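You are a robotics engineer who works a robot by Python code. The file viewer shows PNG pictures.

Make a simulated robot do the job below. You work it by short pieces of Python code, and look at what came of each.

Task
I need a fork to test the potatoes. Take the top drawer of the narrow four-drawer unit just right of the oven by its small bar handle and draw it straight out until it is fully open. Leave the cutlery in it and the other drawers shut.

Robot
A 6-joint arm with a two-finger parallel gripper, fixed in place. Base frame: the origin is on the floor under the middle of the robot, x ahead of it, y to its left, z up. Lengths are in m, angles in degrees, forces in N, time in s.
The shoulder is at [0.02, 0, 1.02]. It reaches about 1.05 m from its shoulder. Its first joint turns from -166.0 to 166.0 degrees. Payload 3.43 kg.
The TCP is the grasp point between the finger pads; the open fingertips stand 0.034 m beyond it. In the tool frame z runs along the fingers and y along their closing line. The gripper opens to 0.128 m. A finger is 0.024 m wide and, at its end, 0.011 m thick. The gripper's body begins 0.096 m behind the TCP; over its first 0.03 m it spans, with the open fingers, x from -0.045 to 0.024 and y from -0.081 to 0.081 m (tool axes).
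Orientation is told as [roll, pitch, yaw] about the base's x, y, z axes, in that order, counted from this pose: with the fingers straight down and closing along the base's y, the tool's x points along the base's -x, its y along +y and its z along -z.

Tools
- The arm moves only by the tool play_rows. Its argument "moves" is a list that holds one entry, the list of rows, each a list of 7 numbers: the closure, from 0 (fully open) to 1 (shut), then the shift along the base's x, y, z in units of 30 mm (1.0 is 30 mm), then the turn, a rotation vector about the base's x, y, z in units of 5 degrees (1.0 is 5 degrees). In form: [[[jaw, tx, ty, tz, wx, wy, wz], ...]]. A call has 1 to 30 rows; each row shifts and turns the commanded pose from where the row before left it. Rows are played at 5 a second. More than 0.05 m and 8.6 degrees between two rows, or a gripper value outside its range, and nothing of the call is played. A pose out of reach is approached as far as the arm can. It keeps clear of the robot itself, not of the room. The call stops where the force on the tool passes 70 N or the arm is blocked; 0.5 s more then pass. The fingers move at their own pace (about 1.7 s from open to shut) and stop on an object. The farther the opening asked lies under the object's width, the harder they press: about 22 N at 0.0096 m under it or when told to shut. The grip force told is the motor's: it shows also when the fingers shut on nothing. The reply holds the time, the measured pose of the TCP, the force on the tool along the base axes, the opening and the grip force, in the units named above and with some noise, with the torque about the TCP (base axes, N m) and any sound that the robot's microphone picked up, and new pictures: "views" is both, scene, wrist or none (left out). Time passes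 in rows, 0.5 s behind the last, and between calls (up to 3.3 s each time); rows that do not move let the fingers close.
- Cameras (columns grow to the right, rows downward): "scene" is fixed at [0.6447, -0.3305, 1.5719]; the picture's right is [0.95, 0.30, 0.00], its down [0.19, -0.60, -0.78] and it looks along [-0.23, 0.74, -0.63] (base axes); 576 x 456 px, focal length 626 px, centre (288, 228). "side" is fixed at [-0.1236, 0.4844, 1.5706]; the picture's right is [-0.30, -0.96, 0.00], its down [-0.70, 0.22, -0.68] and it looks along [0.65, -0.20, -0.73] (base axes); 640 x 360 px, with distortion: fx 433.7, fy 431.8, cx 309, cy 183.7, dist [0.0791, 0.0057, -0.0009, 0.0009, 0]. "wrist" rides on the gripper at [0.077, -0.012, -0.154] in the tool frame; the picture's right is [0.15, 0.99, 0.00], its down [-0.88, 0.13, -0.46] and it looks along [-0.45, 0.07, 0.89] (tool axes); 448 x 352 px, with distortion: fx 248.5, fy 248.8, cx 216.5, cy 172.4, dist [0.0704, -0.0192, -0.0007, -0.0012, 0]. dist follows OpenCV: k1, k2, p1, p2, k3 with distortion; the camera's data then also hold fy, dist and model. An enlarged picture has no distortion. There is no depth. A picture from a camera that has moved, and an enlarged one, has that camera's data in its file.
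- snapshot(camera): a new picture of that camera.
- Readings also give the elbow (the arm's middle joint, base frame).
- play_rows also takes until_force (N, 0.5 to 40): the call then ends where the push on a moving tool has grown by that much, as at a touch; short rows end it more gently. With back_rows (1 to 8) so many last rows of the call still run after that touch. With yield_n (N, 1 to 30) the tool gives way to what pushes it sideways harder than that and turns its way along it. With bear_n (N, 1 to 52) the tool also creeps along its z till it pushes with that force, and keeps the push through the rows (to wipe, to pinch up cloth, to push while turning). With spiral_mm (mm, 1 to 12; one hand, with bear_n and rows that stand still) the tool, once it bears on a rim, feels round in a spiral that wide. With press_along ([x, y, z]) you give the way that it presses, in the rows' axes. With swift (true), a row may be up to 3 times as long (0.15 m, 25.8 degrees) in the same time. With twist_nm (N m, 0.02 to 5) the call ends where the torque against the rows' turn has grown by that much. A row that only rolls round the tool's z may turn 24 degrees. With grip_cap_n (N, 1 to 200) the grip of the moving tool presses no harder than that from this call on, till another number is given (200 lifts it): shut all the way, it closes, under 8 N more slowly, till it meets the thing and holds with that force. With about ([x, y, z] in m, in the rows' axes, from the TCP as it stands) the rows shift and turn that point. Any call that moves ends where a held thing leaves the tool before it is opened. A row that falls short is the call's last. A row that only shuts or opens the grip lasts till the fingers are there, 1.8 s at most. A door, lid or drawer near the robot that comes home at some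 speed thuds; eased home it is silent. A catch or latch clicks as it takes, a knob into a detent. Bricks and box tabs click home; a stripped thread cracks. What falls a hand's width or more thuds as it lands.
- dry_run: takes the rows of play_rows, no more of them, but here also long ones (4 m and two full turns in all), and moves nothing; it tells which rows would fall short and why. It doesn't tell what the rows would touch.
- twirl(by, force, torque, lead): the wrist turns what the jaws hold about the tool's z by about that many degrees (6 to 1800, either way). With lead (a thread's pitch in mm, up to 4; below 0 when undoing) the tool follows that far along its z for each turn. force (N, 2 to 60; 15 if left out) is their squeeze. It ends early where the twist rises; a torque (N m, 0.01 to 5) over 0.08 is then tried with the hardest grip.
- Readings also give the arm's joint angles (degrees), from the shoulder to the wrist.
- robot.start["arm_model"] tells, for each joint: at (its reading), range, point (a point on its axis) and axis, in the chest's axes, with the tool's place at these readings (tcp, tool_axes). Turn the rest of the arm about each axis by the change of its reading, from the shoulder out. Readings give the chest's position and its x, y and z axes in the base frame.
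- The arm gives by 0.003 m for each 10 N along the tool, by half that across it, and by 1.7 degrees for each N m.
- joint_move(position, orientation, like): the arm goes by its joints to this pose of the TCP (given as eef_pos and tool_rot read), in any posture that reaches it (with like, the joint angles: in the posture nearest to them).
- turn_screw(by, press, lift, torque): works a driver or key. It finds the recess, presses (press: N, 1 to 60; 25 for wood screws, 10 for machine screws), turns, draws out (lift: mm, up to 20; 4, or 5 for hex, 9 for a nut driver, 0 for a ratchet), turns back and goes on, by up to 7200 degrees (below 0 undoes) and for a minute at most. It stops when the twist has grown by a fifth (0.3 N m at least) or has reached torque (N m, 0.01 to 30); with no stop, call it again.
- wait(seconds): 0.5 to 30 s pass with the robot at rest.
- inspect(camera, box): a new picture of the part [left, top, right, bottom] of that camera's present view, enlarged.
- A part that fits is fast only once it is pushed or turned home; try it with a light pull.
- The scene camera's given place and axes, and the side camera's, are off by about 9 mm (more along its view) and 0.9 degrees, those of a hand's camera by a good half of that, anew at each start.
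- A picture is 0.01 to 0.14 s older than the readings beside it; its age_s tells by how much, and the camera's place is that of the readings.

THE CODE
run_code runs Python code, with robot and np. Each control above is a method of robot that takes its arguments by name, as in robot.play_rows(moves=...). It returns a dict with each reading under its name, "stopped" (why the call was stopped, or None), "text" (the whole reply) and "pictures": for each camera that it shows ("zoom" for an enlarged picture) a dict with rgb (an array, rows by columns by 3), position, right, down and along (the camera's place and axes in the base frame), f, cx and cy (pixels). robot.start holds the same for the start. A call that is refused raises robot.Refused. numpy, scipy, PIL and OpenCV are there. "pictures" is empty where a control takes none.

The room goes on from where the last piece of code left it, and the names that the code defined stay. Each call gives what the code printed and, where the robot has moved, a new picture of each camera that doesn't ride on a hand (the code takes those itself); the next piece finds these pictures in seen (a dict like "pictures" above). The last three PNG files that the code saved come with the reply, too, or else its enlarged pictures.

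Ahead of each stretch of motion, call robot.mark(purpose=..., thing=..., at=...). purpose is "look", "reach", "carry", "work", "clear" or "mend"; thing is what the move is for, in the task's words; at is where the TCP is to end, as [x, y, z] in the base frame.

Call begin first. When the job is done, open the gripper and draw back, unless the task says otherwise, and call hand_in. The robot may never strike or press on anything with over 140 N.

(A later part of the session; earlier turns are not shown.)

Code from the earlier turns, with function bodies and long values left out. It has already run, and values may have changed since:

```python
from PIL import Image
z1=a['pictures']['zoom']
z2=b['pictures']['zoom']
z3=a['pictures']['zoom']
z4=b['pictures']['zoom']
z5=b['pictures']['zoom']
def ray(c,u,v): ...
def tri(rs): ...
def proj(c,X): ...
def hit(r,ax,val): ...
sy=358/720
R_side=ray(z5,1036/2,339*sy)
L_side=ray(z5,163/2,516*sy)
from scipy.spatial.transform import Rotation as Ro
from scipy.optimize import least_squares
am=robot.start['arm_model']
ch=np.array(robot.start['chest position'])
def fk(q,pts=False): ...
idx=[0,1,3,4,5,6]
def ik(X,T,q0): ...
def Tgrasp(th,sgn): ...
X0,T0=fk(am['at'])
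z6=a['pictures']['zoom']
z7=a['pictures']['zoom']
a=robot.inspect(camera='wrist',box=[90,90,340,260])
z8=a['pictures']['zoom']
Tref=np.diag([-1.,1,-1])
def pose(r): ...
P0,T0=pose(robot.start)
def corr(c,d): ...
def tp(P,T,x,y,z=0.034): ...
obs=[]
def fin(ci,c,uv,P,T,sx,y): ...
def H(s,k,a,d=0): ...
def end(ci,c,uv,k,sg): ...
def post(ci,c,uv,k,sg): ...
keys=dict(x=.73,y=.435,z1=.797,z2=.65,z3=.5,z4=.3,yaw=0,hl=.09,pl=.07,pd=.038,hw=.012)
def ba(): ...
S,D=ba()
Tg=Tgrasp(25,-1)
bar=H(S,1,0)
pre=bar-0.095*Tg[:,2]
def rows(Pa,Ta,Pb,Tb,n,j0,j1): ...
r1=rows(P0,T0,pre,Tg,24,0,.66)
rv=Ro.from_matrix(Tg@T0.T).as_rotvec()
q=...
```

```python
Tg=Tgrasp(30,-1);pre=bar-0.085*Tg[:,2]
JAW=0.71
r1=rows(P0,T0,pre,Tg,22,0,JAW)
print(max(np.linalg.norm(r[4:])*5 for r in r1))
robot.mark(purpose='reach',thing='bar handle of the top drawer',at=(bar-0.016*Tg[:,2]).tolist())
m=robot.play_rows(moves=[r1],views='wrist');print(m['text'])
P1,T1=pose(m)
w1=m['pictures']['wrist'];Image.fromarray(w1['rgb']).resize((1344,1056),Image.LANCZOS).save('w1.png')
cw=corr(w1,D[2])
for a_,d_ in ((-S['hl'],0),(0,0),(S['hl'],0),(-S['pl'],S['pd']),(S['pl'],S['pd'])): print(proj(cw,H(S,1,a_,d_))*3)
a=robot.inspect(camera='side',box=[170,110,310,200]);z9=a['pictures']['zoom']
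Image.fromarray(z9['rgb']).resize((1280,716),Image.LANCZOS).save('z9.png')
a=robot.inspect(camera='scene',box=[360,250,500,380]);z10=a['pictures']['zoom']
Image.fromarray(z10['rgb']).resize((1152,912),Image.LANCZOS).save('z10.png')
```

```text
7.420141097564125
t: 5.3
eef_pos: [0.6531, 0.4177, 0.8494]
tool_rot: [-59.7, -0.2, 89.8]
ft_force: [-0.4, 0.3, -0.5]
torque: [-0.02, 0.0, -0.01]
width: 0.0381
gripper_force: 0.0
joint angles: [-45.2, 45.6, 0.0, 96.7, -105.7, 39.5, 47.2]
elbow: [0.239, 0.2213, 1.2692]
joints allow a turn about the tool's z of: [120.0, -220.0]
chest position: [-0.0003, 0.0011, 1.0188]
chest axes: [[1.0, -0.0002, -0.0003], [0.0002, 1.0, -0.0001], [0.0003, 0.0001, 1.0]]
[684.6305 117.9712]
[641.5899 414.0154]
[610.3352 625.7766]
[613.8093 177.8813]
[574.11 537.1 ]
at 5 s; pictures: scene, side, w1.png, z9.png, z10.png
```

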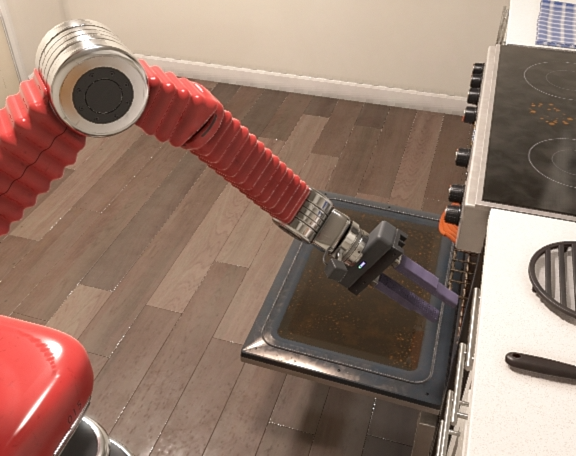

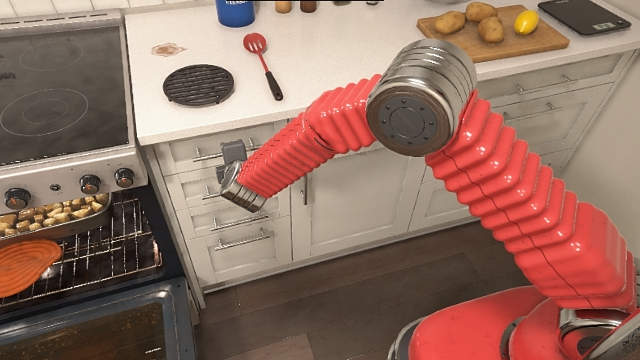

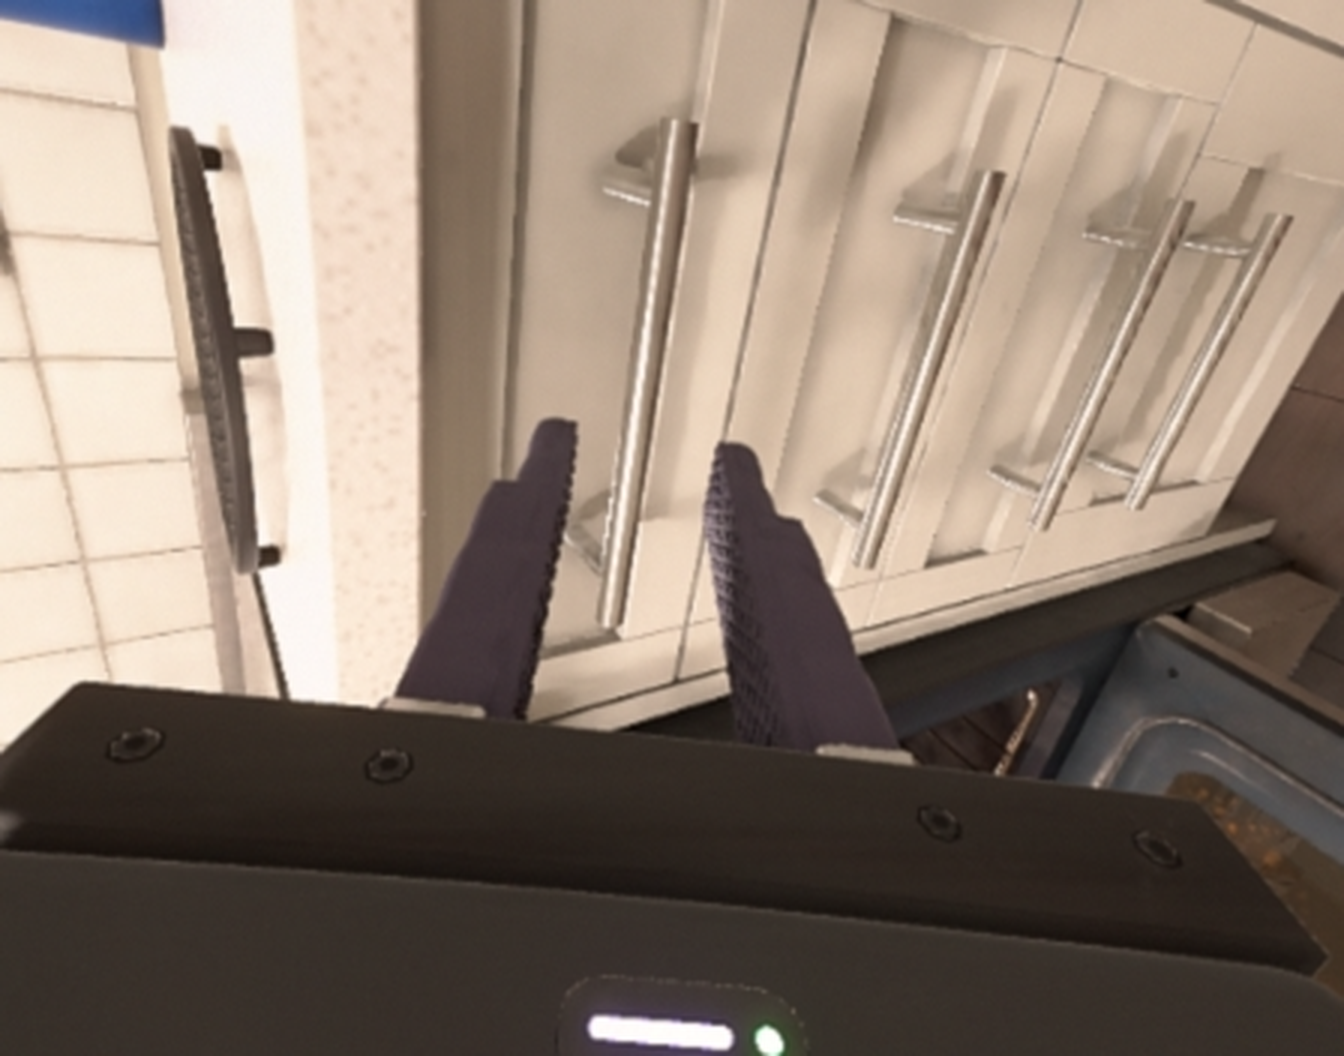

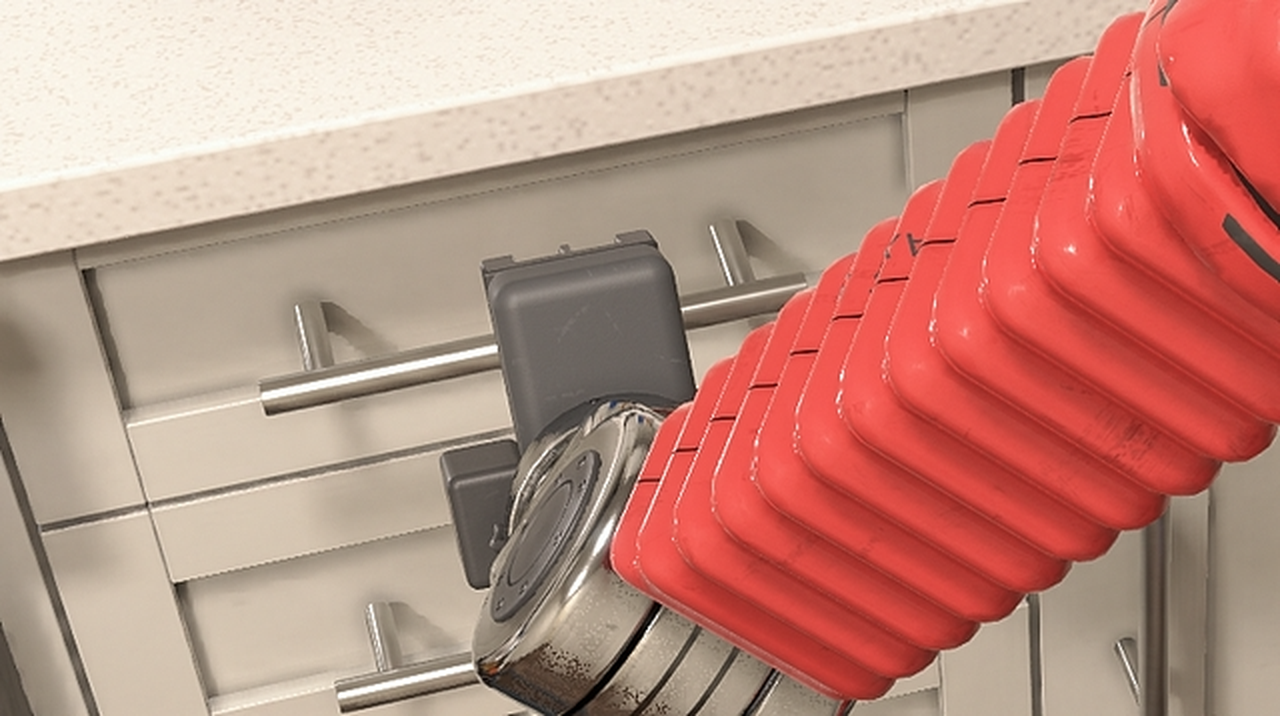

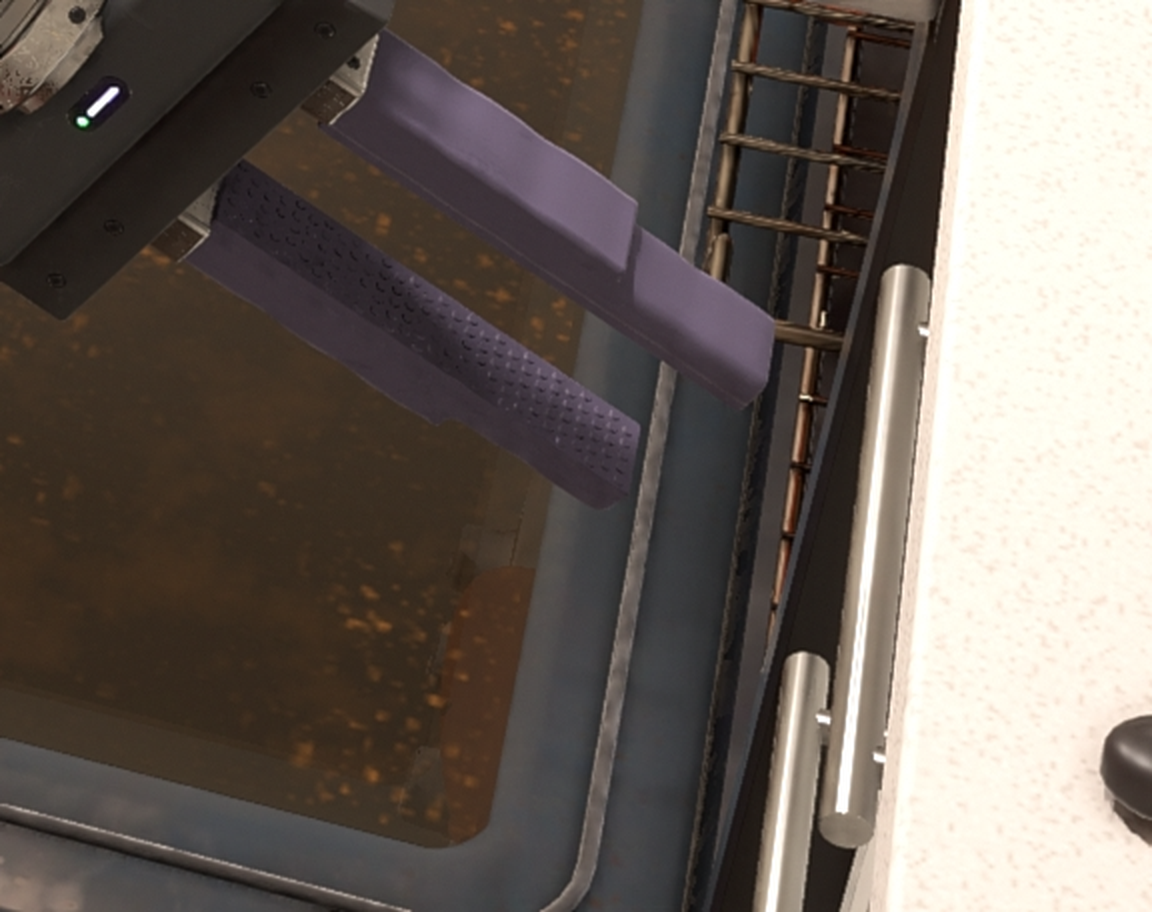

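```python
for k,(r_,l_) in {1:((681,121),(610,626)),2:((992,171),(863,566)),3:((1184,201),(1039,527)),4:((1281,215),(1133,507))}.items():
    end(2,w1,np.array(r_)/3,k,-1);end(2,w1,np.array(l_)/3,k,1)
post(2,w1,(612/3,181/3),1,-1);post(2,w1,(575/3,537/3),1,1)
hw_=m['width']/2
fin(2,w1,(577/3,422/3),P1,T1,1,-hw_);fin(2,w1,(719/3,443/3),P1,T1,1,hw_)
fin(0,z10,(628/2,491/2),P1,T1,1,hw_);fin(0,z10,(641/2,425/2),P1,T1,-1,hw_);fin(0,z10,(742/2,410/2),P1,T1,1,-hw_)
S,D=ba();bar=H(S,1,0);print(bar,T1.T@(bar-P1),T1)
```

```text
{'x': (0.7303, 0.0008), 'y': (0.4197, 0.0006), 'z1': (0.804, 0.0009), 'z2': (0.6596, 0.0013), 'z3': (0.5144, 0.0018), 'z4': (0.4114, 0.0022), 'yaw': (-0.0005, 0.0033), 'hl': (0.0892, 0.0004), 'pl': (0.0694, 0.0007), 'pd': (0.0379, 0.0011), 'hw': (0.0116, 0.0003)}
[[-0.0019  0.0024 -0.0107  0.0002  0.0016 -0.0005]
 [ 0.0068 -0.0004  0.0031  0.0051  0.0118  0.0006]
 [ 0.0005 -0.003  -0.0083 -0.0011  0.0062  0.005 ]]
[-0.4  0.5 -1.3  0.   0.2 -0.1  1.4 -0.1  0.4  0.6  1.3  0.1  0.2 -1.
 -1.7 -0.2  1.2  0.9 -0.4 -0.1 -0.7  0.1 -0.2  0.2 -0.1  0.1  0.8 -0.1
  0.1  0.2 -0.   0.3  0.3 -0.5  0.1 -0.9 -0.3 -0.1 -0.  -0.2  0.6 -0.1
  0.2  0.5 -0.   0.3 -0.1 -0.8 -0.3  0.3 -0.2  0.1  0.2  0.2 -0.4 -0.
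  0.   0.4  0.1  0.1 -0.7  0.2  0.3 -0.2 -0.6 -0.2  0.4 -0.5 -0.1  0.3
 -0.1  0.2  0.6  0.2  0.6  0.2  0.2 -0.   0.1 -1.2  0.1  0.4  0.2  0.3
  0.2 -0.2 -0.6  0.8  0.5 -0.2 -0.1  0.4  0.1 -0.3 -0.2 -0.4 -0.   0.5
 -1.3 -0.1  1.   0.1  0.8 -0.7 -0.6  0.3]
[0.7303 0.4197 0.804 ] [-0.0021  0.0002  0.0895] [[-0.0035 -0.5045  0.8634]
 [-1.      0.0048 -0.0013]
 [-0.0035 -0.8634 -0.5045]]
at 5 s; pictures: none, as the robot has not moved
```

```python
G=bar-0.016*Tg[:,2]
robot.mark(purpose='reach',thing='bar handle of the top drawer',at=G.tolist())
d=(G-P1)/14/.03
m=robot.play_rows(moves=[[[JAW]+d.tolist()+[0,0,0]]*14],until_force=6,views='none');print(m['text'])
if not m['stopped']:
    m=robot.play_rows(moves=[[[1,0,0,0,0,0,0]]*2],views='wrist');print(m['text'])
    Image.fromarray(m['pictures']['wrist']['rgb']).resize((896,704),Image.LANCZOS).save('w2.png')
a=robot.inspect(camera='scene',box=[400,250,520,380])
Image.fromarray(a['pictures']['zoom']['rgb']).save('z11.png')
```

```text
t: 8.7
eef_pos: [0.7171, 0.4202, 0.8118]
tool_rot: [-59.7, -0.2, 89.8]
ft_force: [1.1, 1.0, -1.6]
torque: [-0.02, 0.03, -0.01]
width: 0.0381
gripper_force: 0.1
joint angles: [-41.3, 54.4, 0.0, 85.2, -106.2, 36.4, 44.0]
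elbow: [0.2821, 0.2291, 1.2177]
joints allow a turn about the tool's z of: [120.0, -210.0]
chest position: [-0.0002, 0.0011, 1.0188]
chest axes: [[1.0, -0.0001, -0.0004], [0.0001, 1.0, -0.0001], [0.0004, 0.0001, 1.0]]
t: 9.9
eef_pos: [0.7181, 0.4207, 0.8122]
tool_rot: [-59.7, -0.1, 89.8]
ft_force: [2.2, 0.4, 2.8]
mean force: [0.72, 0.22, 1.0]
torque: [-0.07, -0.04, 0.1]
width: 0.0119
gripper_force: 22.4
joint angles: [-41.2, 54.3, 0.0, 85.2, -106.3, 36.5, 44.0]
elbow: [0.2821, 0.2291, 1.2177]
joints allow a turn about the tool's z of: [120.0, -210.0]
chest position: [-0.0002, 0.001, 1.0188]
chest axes: [[1.0, -0.0001, -0.0004], [0.0001, 1.0, 0.0], [0.0004, 0.0, 1.0]]
at 10 s; pictures: scene, side, w2.png, z11.png
```

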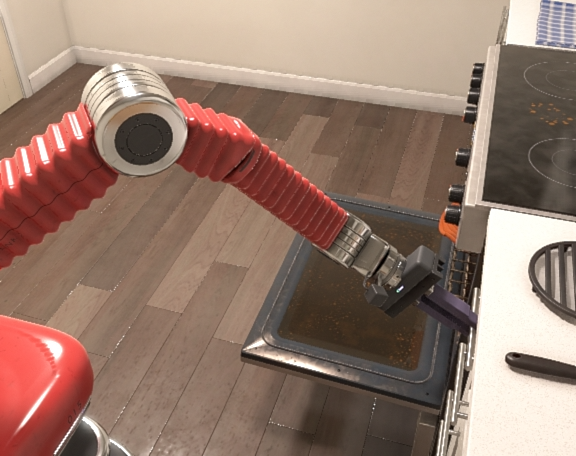

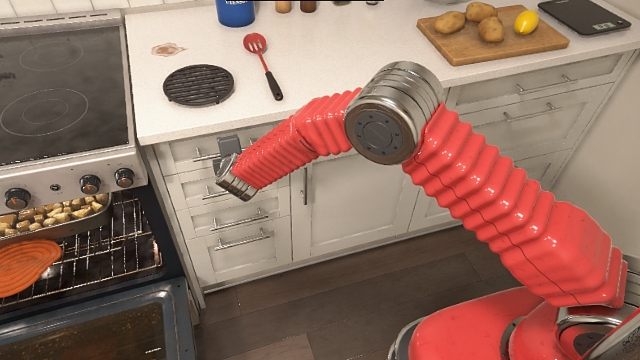

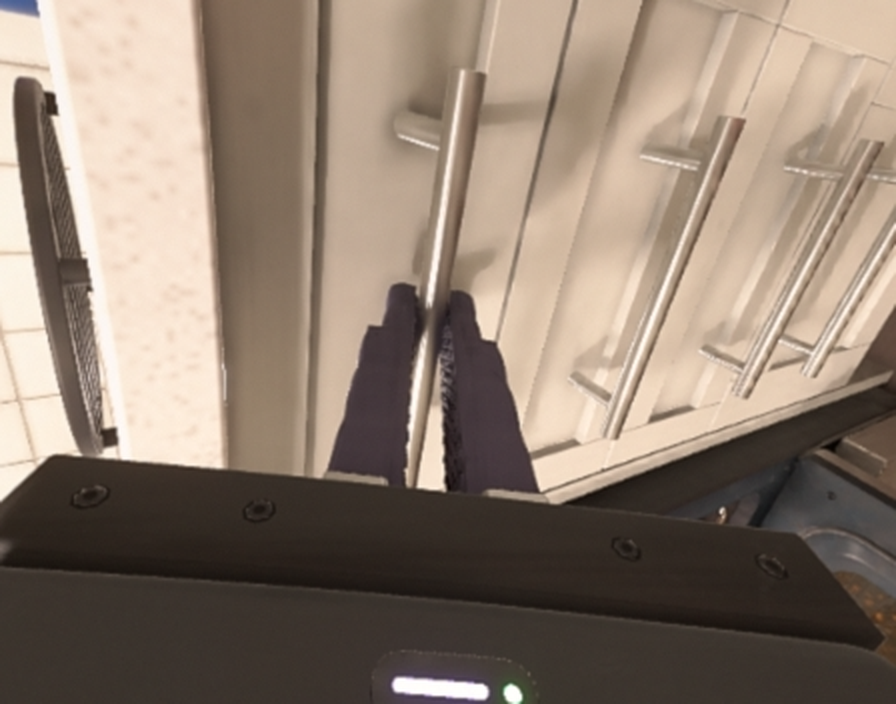

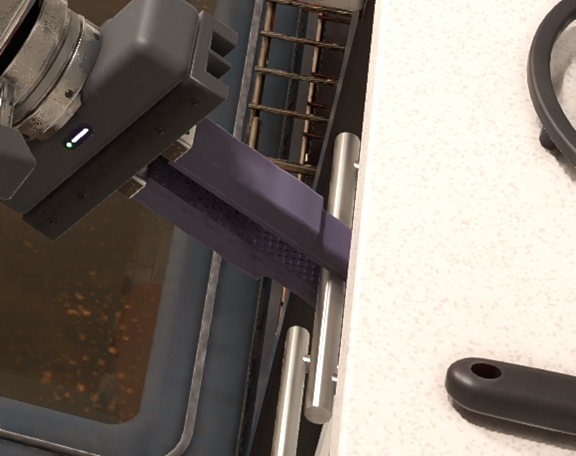

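```python
Pg,_=pose(m)
robot.mark(purpose='work',thing='top drawer',at=(Pg+[-0.22,0,0]).tolist())
v=np.array([2,4,6,9,12]+[15]*10+[13,10,8,6],float);v*=0.22/v.sum()
m=robot.play_rows(moves=[[[1,-float(s)/.03,0,0,0,0,0] for s in v]],views='wrist');print(m['text'])
Image.fromarray(m['pictures']['wrist']['rgb']).resize((896,704),Image.LANCZOS).save('w3.png')
```

```text
t: 14.1
eef_pos: [0.4961, 0.419, 0.8126]
tool_rot: [-59.8, 0.0, 90.0]
ft_force: [2.4, -0.9, 4.6]
torque: [-0.07, -0.06, -0.06]
width: 0.0119
gripper_force: 21.7
joint angles: [-58.3, 41.7, 0.0, 114.5, -106.0, 50.1, 63.3]
elbow: [0.1719, 0.2506, 1.2903]
joints allow a turn about the tool's z of: [110.0, -230.0]
chest position: [-0.0004, 0.001, 1.0188]
chest axes: [[1.0, 0.0, -0.0002], [0.0, 1.0, 0.0], [0.0002, 0.0, 1.0]]
at 14 s; pictures: scene, side, w3.png
```

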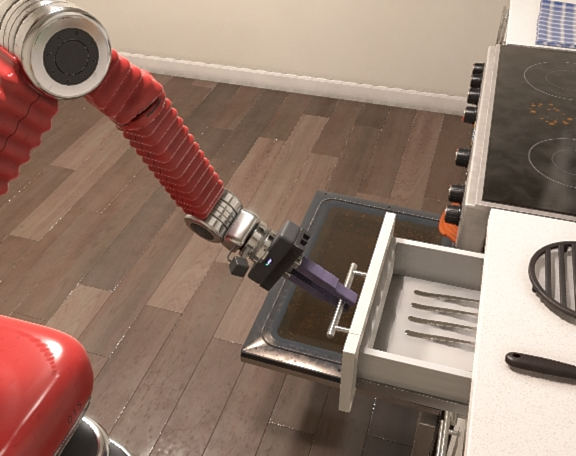

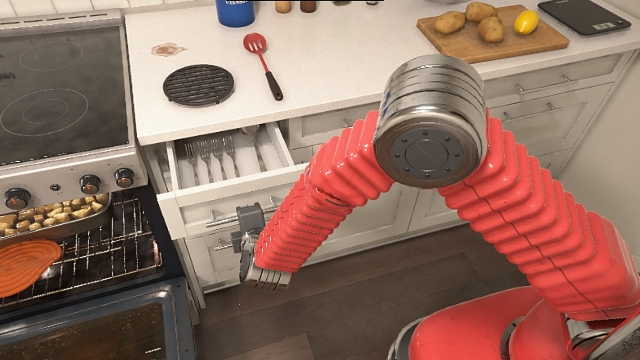

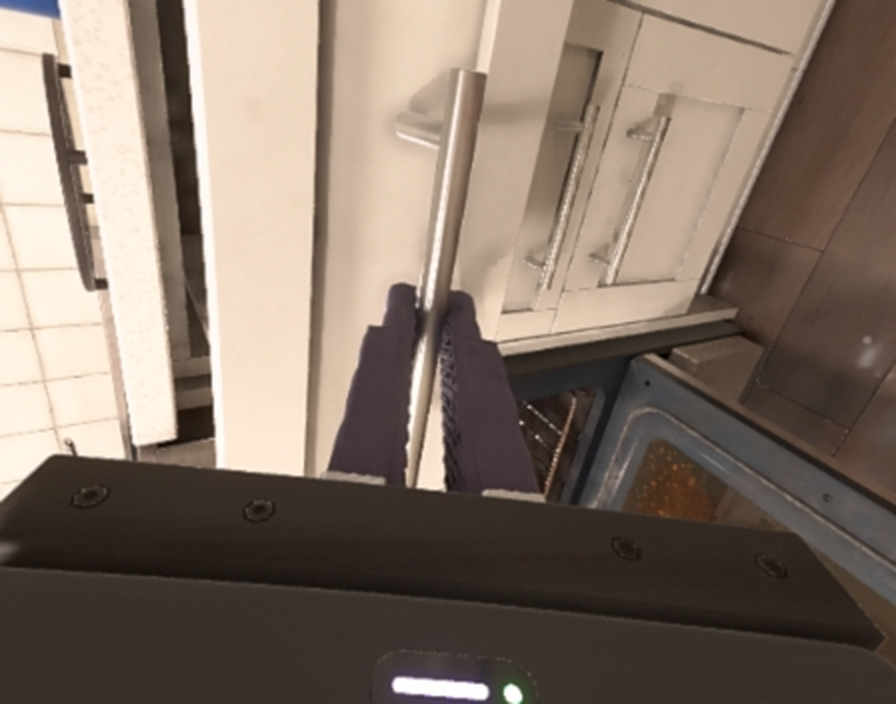

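```python
P2,_=pose(m)
robot.mark(purpose='work',thing='top drawer',at=(P2+[-0.23,0,0]).tolist())
m=robot.play_rows(moves=[[[1,-0.28/28/.03,0,0,0,0,0]]*28],until_force=9,views='wrist');print(m['text'])
print('travel',Pg-np.array(m['eef_pos']))
Image.fromarray(m['pictures']['wrist']['rgb']).resize((896,704),Image.LANCZOS).save('w4.png')
```

```text
t: 25.2
eef_pos: [0.2419, 0.4204, 0.8127]
tool_rot: [-59.8, 0.0, 89.9]
ft_force: [-0.4, 2.2, 0.1]
torque: [-0.13, -0.05, -0.02]
width: 0.0119
gripper_force: 21.9
joint angles: [-89.3, 36.8, 0.0, 127.1, -81.4, 60.9, 71.6]
elbow: [0.0265, 0.2695, 1.3171]
joints allow a turn about the tool's z of: [100.0, -240.0]
chest position: [-0.0006, 0.0011, 1.0188]
chest axes: [[1.0, 0.0, -0.0001], [0.0, 1.0, -0.0001], [0.0001, 0.0001, 1.0]]
stopped in row 27: the force on the tool changed by as much as was asked; the commanded pose now lies on the row's line, as far along as the tool got
travel [ 0.4762  0.0003 -0.0005]
at 25 s; pictures: scene, side, w4.png
```

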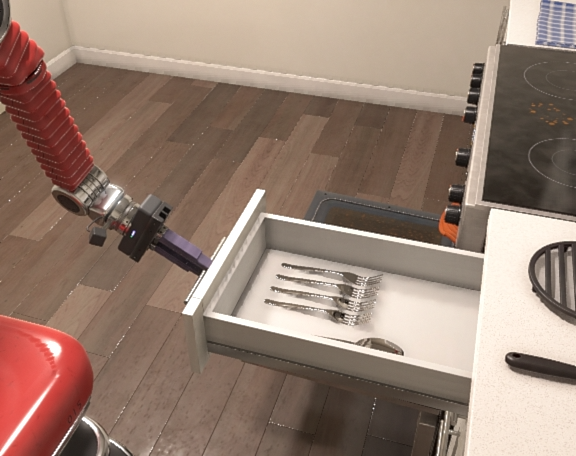

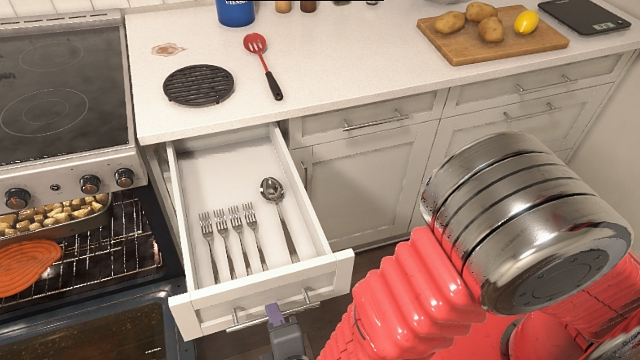

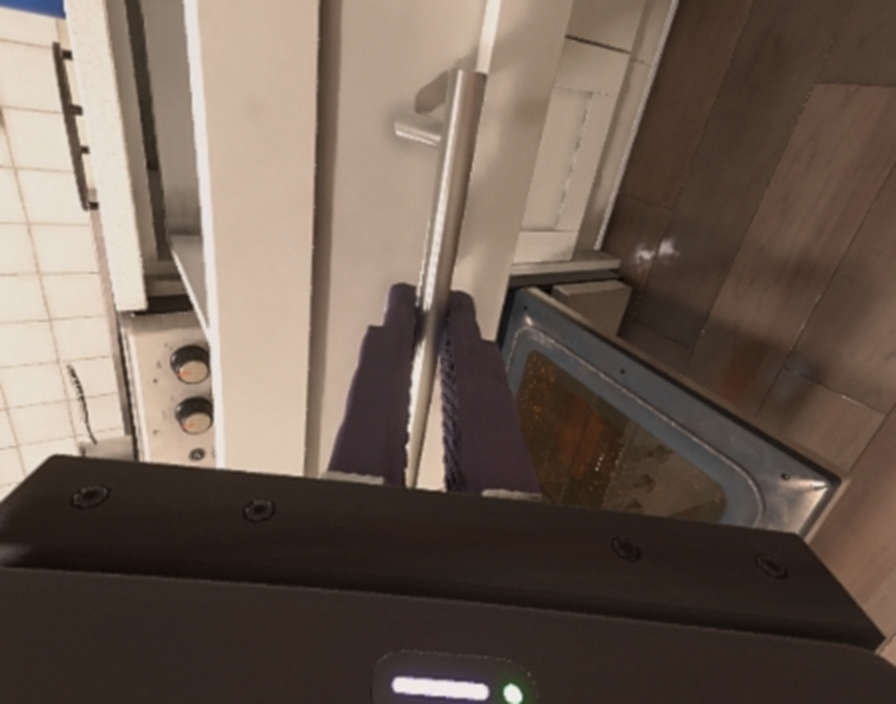

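```python
P3,T3=pose(m)
a=robot.inspect(camera='side',box=[140,100,330,200]);z12=a['pictures']['zoom']
Image.fromarray(z12['rgb']).resize((1280,716),Image.LANCZOS).save('z12.png')
a=robot.inspect(camera='scene',box=[170,170,520,456]);z13=a['pictures']['zoom']
Image.fromarray(z13['rgb']).resize((1152,912),Image.LANCZOS).save('z13.png')
a=robot.inspect(camera='wrist',box=[30,60,150,190]);z14=a['pictures']['zoom']
Image.fromarray(z14['rgb']).resize((896,704),Image.LANCZOS).save('z14.png')
for dP,th in (([-.055,0,.04],30),([-.055,0,.06],40),([-.06,0,.08],50),([-.05,0,.05],45)):
    print(dP,th,robot.dry_run(moves=[rows(P3,T3,P3+dP,Tgrasp(th,-1),10,.71,.71)])['text'])
```

```text
[-0.055, 0, 0.04] 30 would fall short: row 7, 8, 9 (row 7: the arm would meet the robot's body; short by 0.009 m and 0.0 degrees; no clear posture reaches the last pose from here; it does with the tool turned by [-5.0, 11.0, -9.0] degrees about the base axes)
[-0.055, 0, 0.06] 40 would fall short: row 6, 7, 8, 9 (row 6: the arm would meet the robot's body; short by 0.009 m and 1.0 degrees; no clear posture reaches the last pose from here; it does with the tool turned by [-10.0, 0.0, -12.0] degrees about the base axes)
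[-0.06, 0, 0.08] 50 would fall short: row 5, 6, 7, 8, 9 (row 5: the arm would meet the robot's body; short by 0.004 m and 1.0 degrees; no clear posture reaches the last pose from here; it does with the tool turned by [-11.0, 0.0, -10.0] degrees about the base axes)
[-0.05, 0, 0.05] 45 would fall short: row 7, 8, 9 (row 7: the arm would meet the robot's body; short by 0.01 m and 2.0 degrees; no clear posture reaches the last pose from here; it does with the tool turned by [-7.0, -11.0, -8.0] degrees about the base axes)
at 25 s; pictures: scene, side, z12.png, z13.png, z14.png
```

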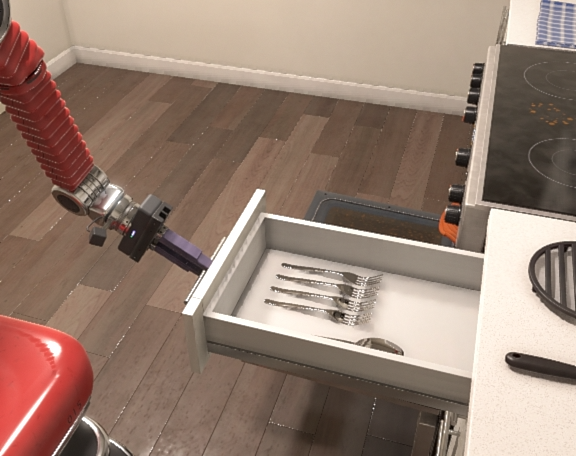

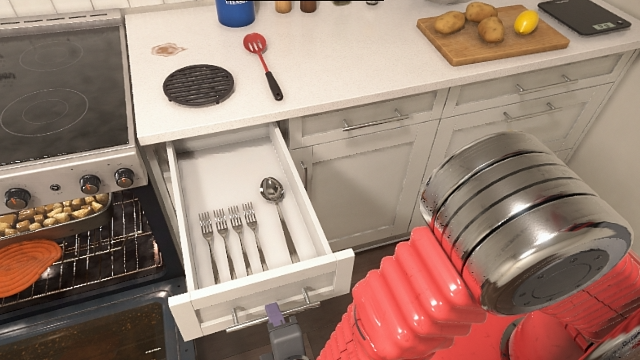

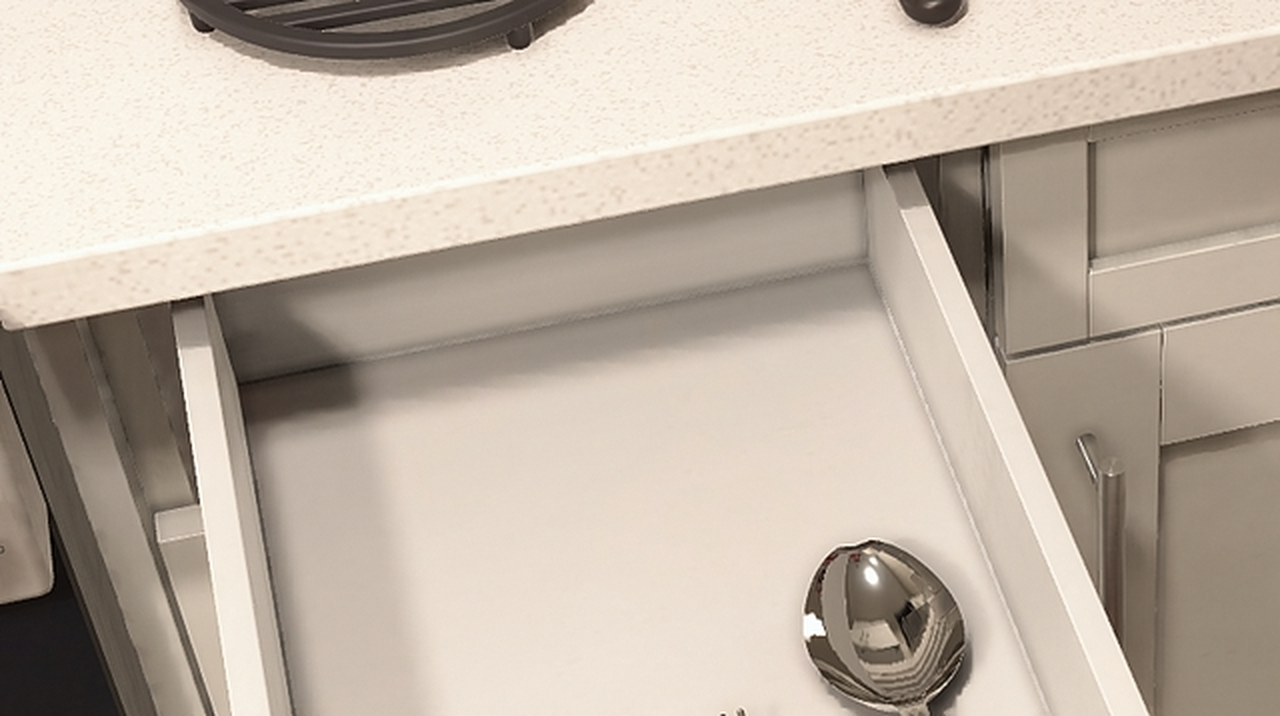

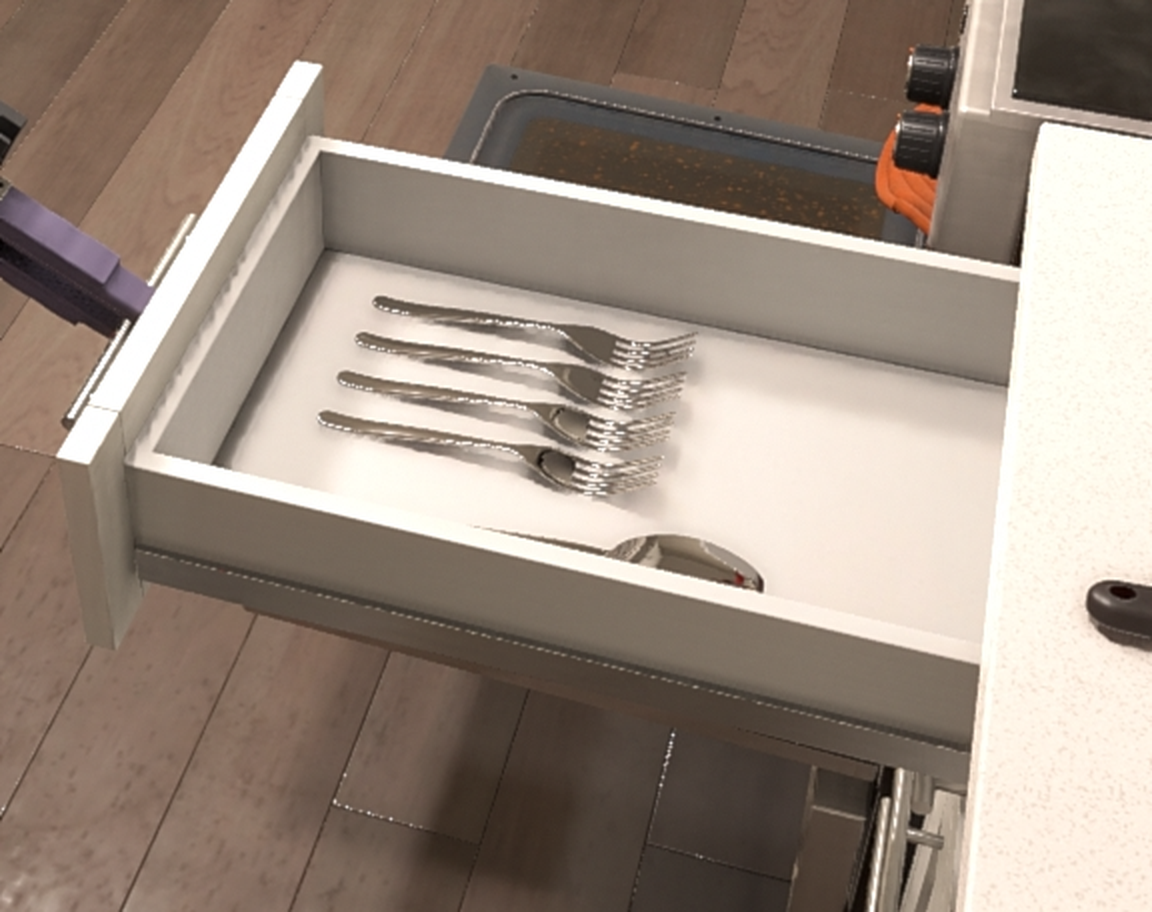

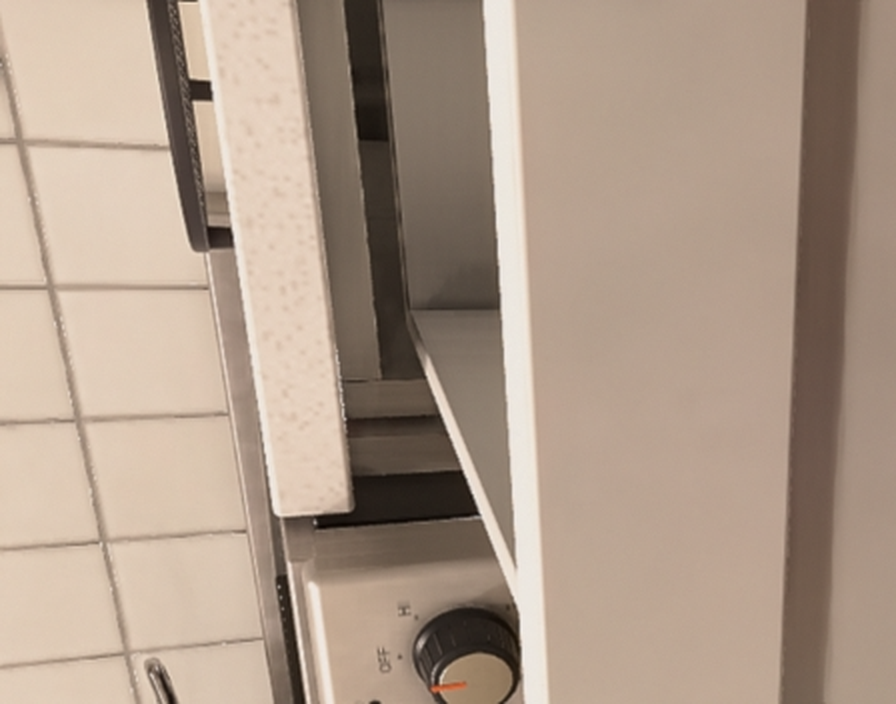

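```python
cs=corr(z12,D[1]);cc=corr(z13,D[0]);cw=corr(z14,D[2])
sdn=corr(seen['side'],D[1])
Xf,e=tri([ray(cc,322/2,153/2),ray(sdn,187,295)]);print('front inner top corner ~',Xf,e)
Xb=hit(ray(cs,240/2,383/2),1,Xf[1]);
yl=Xf[1];Xff=hit(ray(cc,326/2,250/2),1,yl);print('front floor corner',Xff)
print('back floor corners',hit(ray(cs,240/2,383/2),2,Xff[2]),hit(ray(cs,868/2,263/2),2,Xff[2]))
print('front top',tri([ray(cc,297/2,61/2),ray(sdn,169,306)]))
def boxd(p,lo,hi): return np.linalg.norm(np.maximum(0,np.maximum(np.array(lo)-p,p-np.array(hi))),axis=-1)
def clear(P,T,j):
    h=.064*(1-j)+.0005
    pts=np.array([[x,s*(h+t),z] for x in(-.012,.012) for s in(-1,1) for z in np.linspace(-.096,.034,27) for t in (0,.011 if z>.008 else .02)])@T.T+P
    return round(float(boxd(pts,[.283,.25,.73],[.8,.59,.878]).min()),3),round(float(np.hypot(pts[:,0]-.2545,pts[:,2]-.804).min()-.006),3)
def path(Pe,the,yaw):
    Te=Ro.from_euler('z',yaw,degrees=True).as_matrix()@Tgrasp(the,-1);rv=Ro.from_matrix(Te@T3.T).as_rotvec()
    out=[(P3-T3[:,2]*s,T3,JAW) for s in (0,.004,.011,.02)]
    A=out[-1][0];B=A-T3[:,2]*.012
    for s in (.03,.08,.16,.27,.39,.51,.63,.74,.84,.92,.97,1):
        k=min(1,s/.1)
        out.append((A+(B-A)*k+(Pe-B)*s,Ro.from_rotvec(rv*s).as_matrix()@T3,JAW*(1-np.clip((s-.39)/.61,0,1))))
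    rs=[[float(b[2])]+((b[0]-a[0])/.03).tolist()+(np.degrees(Ro.from_matrix(b[1]@a[1].T).as_rotvec())/5).tolist() for a,b in zip(out,out[1:])]
    return out,rs
for Pe,the,yaw in (([.21,.42,1.0],60,0),([.21,.45,1.0],60,-20),([.20,.48,.98],60,-25),([.22,.45,1.0],75,-20),([.2,.5,.98],45,-40)):
    o,rs=path(np.array(Pe),the,yaw)
    print(Pe,the,yaw,robot.dry_run(moves=[rs])['text']);print('   ',[clear(*x) for x in o]);print('   ',ik(o[-1][0],o[-1][1],m['joint angles'])[0].round())
```

```text
front inner top corner ~ [0.3257 0.56   0.8367] [0.0047, 0.0047]
front floor corner [0.3227 0.56   0.7548]
back floor corners [0.8236 0.5495 0.7548] [0.8212 0.2887 0.7548]
front top (array([0.2958, 0.5904, 0.874 ]), [0.0005, 0.0005])
[0.21, 0.42, 1.0] 60 0 would fall short: row 6, 7, 8, 9, 10, 11, 12, 13, 14, 15 (row 6: the arm would meet the robot's body; short by 0.006 m and 1.0 degrees; another posture of the arm reaches the last pose)
    [(0.0, 0.012), (0.0, 0.012), (0.006, 0.012), (0.014, 0.012), (0.017, 0.01), (0.022, 0.014), (0.024, 0.023), (0.025, 0.036), (0.03, 0.053), (0.043, 0.07), (0.061, 0.088), (0.08, 0.106), (0.097, 0.124), (0.111, 0.138), (0.12, 0.147), (0.125, 0.152)]
    [-81.   5.   0. 120. -37.  56.  12.]
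[0.21, 0.45, 1.0] 60 -20 would fall short: row 7, 8, 9, 10, 11, 12, 13, 14, 15 (row 7: the arm would meet the robot's body; short by 0.018 m and 4.0 degrees; another posture of the arm reaches the last pose)
    [(0.0, 0.012), (0.0, 0.012), (0.006, 0.012), (0.014, 0.012), (0.017, 0.01), (0.022, 0.014), (0.024, 0.023), (0.024, 0.036), (0.03, 0.052), (0.042, 0.069), (0.061, 0.087), (0.08, 0.104), (0.097, 0.121), (0.11, 0.135), (0.117, 0.143), (0.121, 0.149)]
    [-82.  14.   0. 108. -32.  68.  26.]
[0.2, 0.48, 0.98] 60 -25 would fall short: row 7, 8, 9, 10, 11, 12, 13, 14, 15 (row 7: the arm would meet the robot's body; short by 0.006 m and 1.0 degrees; another posture of the arm reaches the last pose)
    [(0.0, 0.012), (0.0, 0.012), (0.006, 0.012), (0.014, 0.012), (0.017, 0.01), (0.023, 0.015), (0.025, 0.022), (0.026, 0.035), (0.029, 0.049), (0.039, 0.064), (0.052, 0.08), (0.067, 0.096), (0.082, 0.111), (0.094, 0.124), (0.101, 0.131), (0.105, 0.136)]
    [-83.  20.   0. 102. -30.  70.  32.]
[0.22, 0.45, 1.0] 75 -20 every row is in reach
    [(0.0, 0.012), (0.0, 0.012), (0.006, 0.012), (0.014, 0.012), (0.016, 0.01), (0.021, 0.014), (0.022, 0.023), (0.021, 0.036), (0.024, 0.053), (0.035, 0.071), (0.051, 0.091), (0.068, 0.11), (0.083, 0.129), (0.095, 0.145), (0.102, 0.155), (0.106, 0.161)]
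    [-73.  12.   0. 107. -17.  63.  11.]
[0.2, 0.5, 0.98] 45 -40 every row is in reach
    [(0.0, 0.012), (0.0, 0.012), (0.006, 0.012), (0.014, 0.012), (0.017, 0.01), (0.023, 0.014), (0.025, 0.021), (0.026, 0.032), (0.031, 0.046), (0.043, 0.059), (0.06, 0.072), (0.077, 0.084), (0.084, 0.096), (0.091, 0.105), (0.095, 0.111), (0.097, 0.114)]
    [-86.  33.   0.  88. -35.  89.  46.]
at 25 s; pictures: scene, side
```

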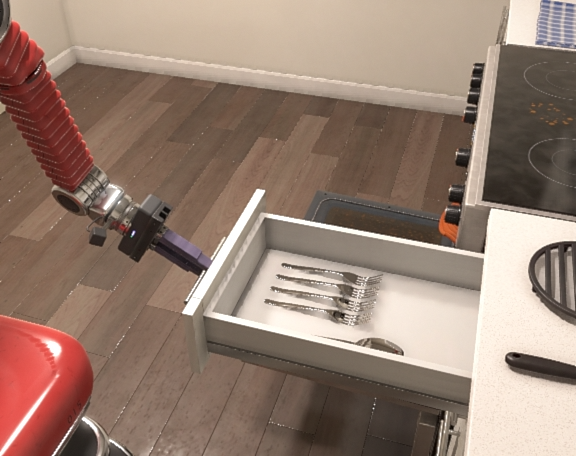

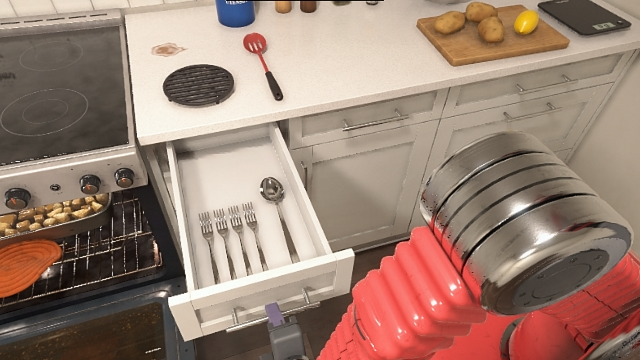

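```python
robot.mark(purpose='work',thing='top drawer',at=(P3+[-0.003,0,0]).tolist())
m=robot.play_rows(moves=[[[1,-.05,0,0,0,0,0]]*2+[[1,0,0,0,0,0,0]]*2],views='none');print(m['text'])
print(np.array(m['eef_pos'])-P3)
```

```text
t: 26.0
eef_pos: [0.2418, 0.4204, 0.8127]
tool_rot: [-59.8, 0.0, 89.9]
ft_force: [9.1, 1.1, 2.3]
mean force: [9.56, 1.6, 1.9]
torque: [-0.14, 0.04, -0.04]
width: 0.0119
gripper_force: 22.2
joint angles: [-89.4, 36.8, 0.0, 127.1, -81.4, 61.0, 71.6]
elbow: [0.0265, 0.2695, 1.3171]
joints allow a turn about the tool's z of: [100.0, -240.0]
chest position: [-0.0003, 0.0011, 1.0188]
chest axes: [[1.0, 0.0, -0.0003], [0.0, 1.0, -0.0001], [0.0003, 0.0001, 1.0]]
[-0.0001  0.      0.    ]
at 26 s; pictures: scene, side
```

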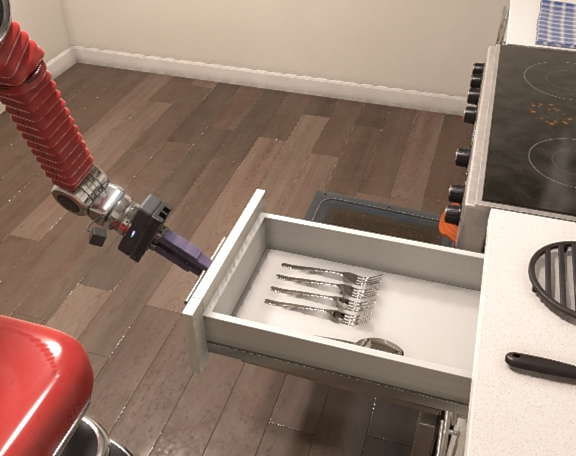

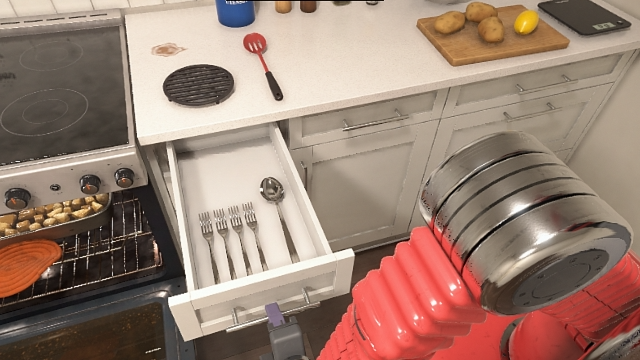

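```python
Pe=np.array([.22,.46,1.01])
o,_=path(Pe,75,-22)
for i,dx in enumerate((-.003,-.003,-.002,-.001)): o[i]=(o[i][0]+[dx,0,0],o[i][1],o[i][2])
rs=[[JAW,0,0,0,0,0,0]]+[[float(b[2])]+((b[0]-a[0])/.03).tolist()+(np.degrees(Ro.from_matrix(b[1]@a[1].T).as_rotvec())/5).tolist() for a,b in zip(o,o[1:])]
t=robot.dry_run(moves=[rs])['text'];print(t)
if 'every row is in reach' in t:
    robot.mark(purpose='clear',thing='bar handle of the top drawer',at=Pe.tolist())
    m=robot.play_rows(moves=[rs],views='wrist');print(m['text'])
    Image.fromarray(m['pictures']['wrist']['rgb']).resize((896,704),Image.LANCZOS).save('w5.png')
    a=robot.inspect(camera='scene',box=[170,170,520,456]);z15=a['pictures']['zoom']
    Image.fromarray(z15['rgb']).resize((1152,912),Image.LANCZOS).save('z15.png')
    a=robot.inspect(camera='side',box=[140,100,330,200]);z16=a['pictures']['zoom']
    Image.fromarray(z16['rgb']).resize((1280,716),Image.LANCZOS).save('z16.png')
```

```text
every row is in reach
t: 30.7
eef_pos: [0.2198, 0.4608, 1.0075]
tool_rot: [-15.2, 0.0, 68.2]
ft_force: [0.0, 0.7, -0.5]
torque: [0.0, 0.0, -0.01]
width: 0.1275
gripper_force: 0.0
joint angles: [-74.0, 13.0, 0.0, 104.2, -16.7, 65.3, 13.1]
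elbow: [0.0549, 0.1245, 1.4001]
joints allow a turn about the tool's z of: [160.0, -180.0]
chest position: [-0.0005, 0.0011, 1.0188]
chest axes: [[1.0, 0.0, -0.0001], [0.0, 1.0, -0.0001], [0.0001, 0.0001, 1.0]]
at 31 s; pictures: scene, side, w5.png, z15.png, z16.png
```

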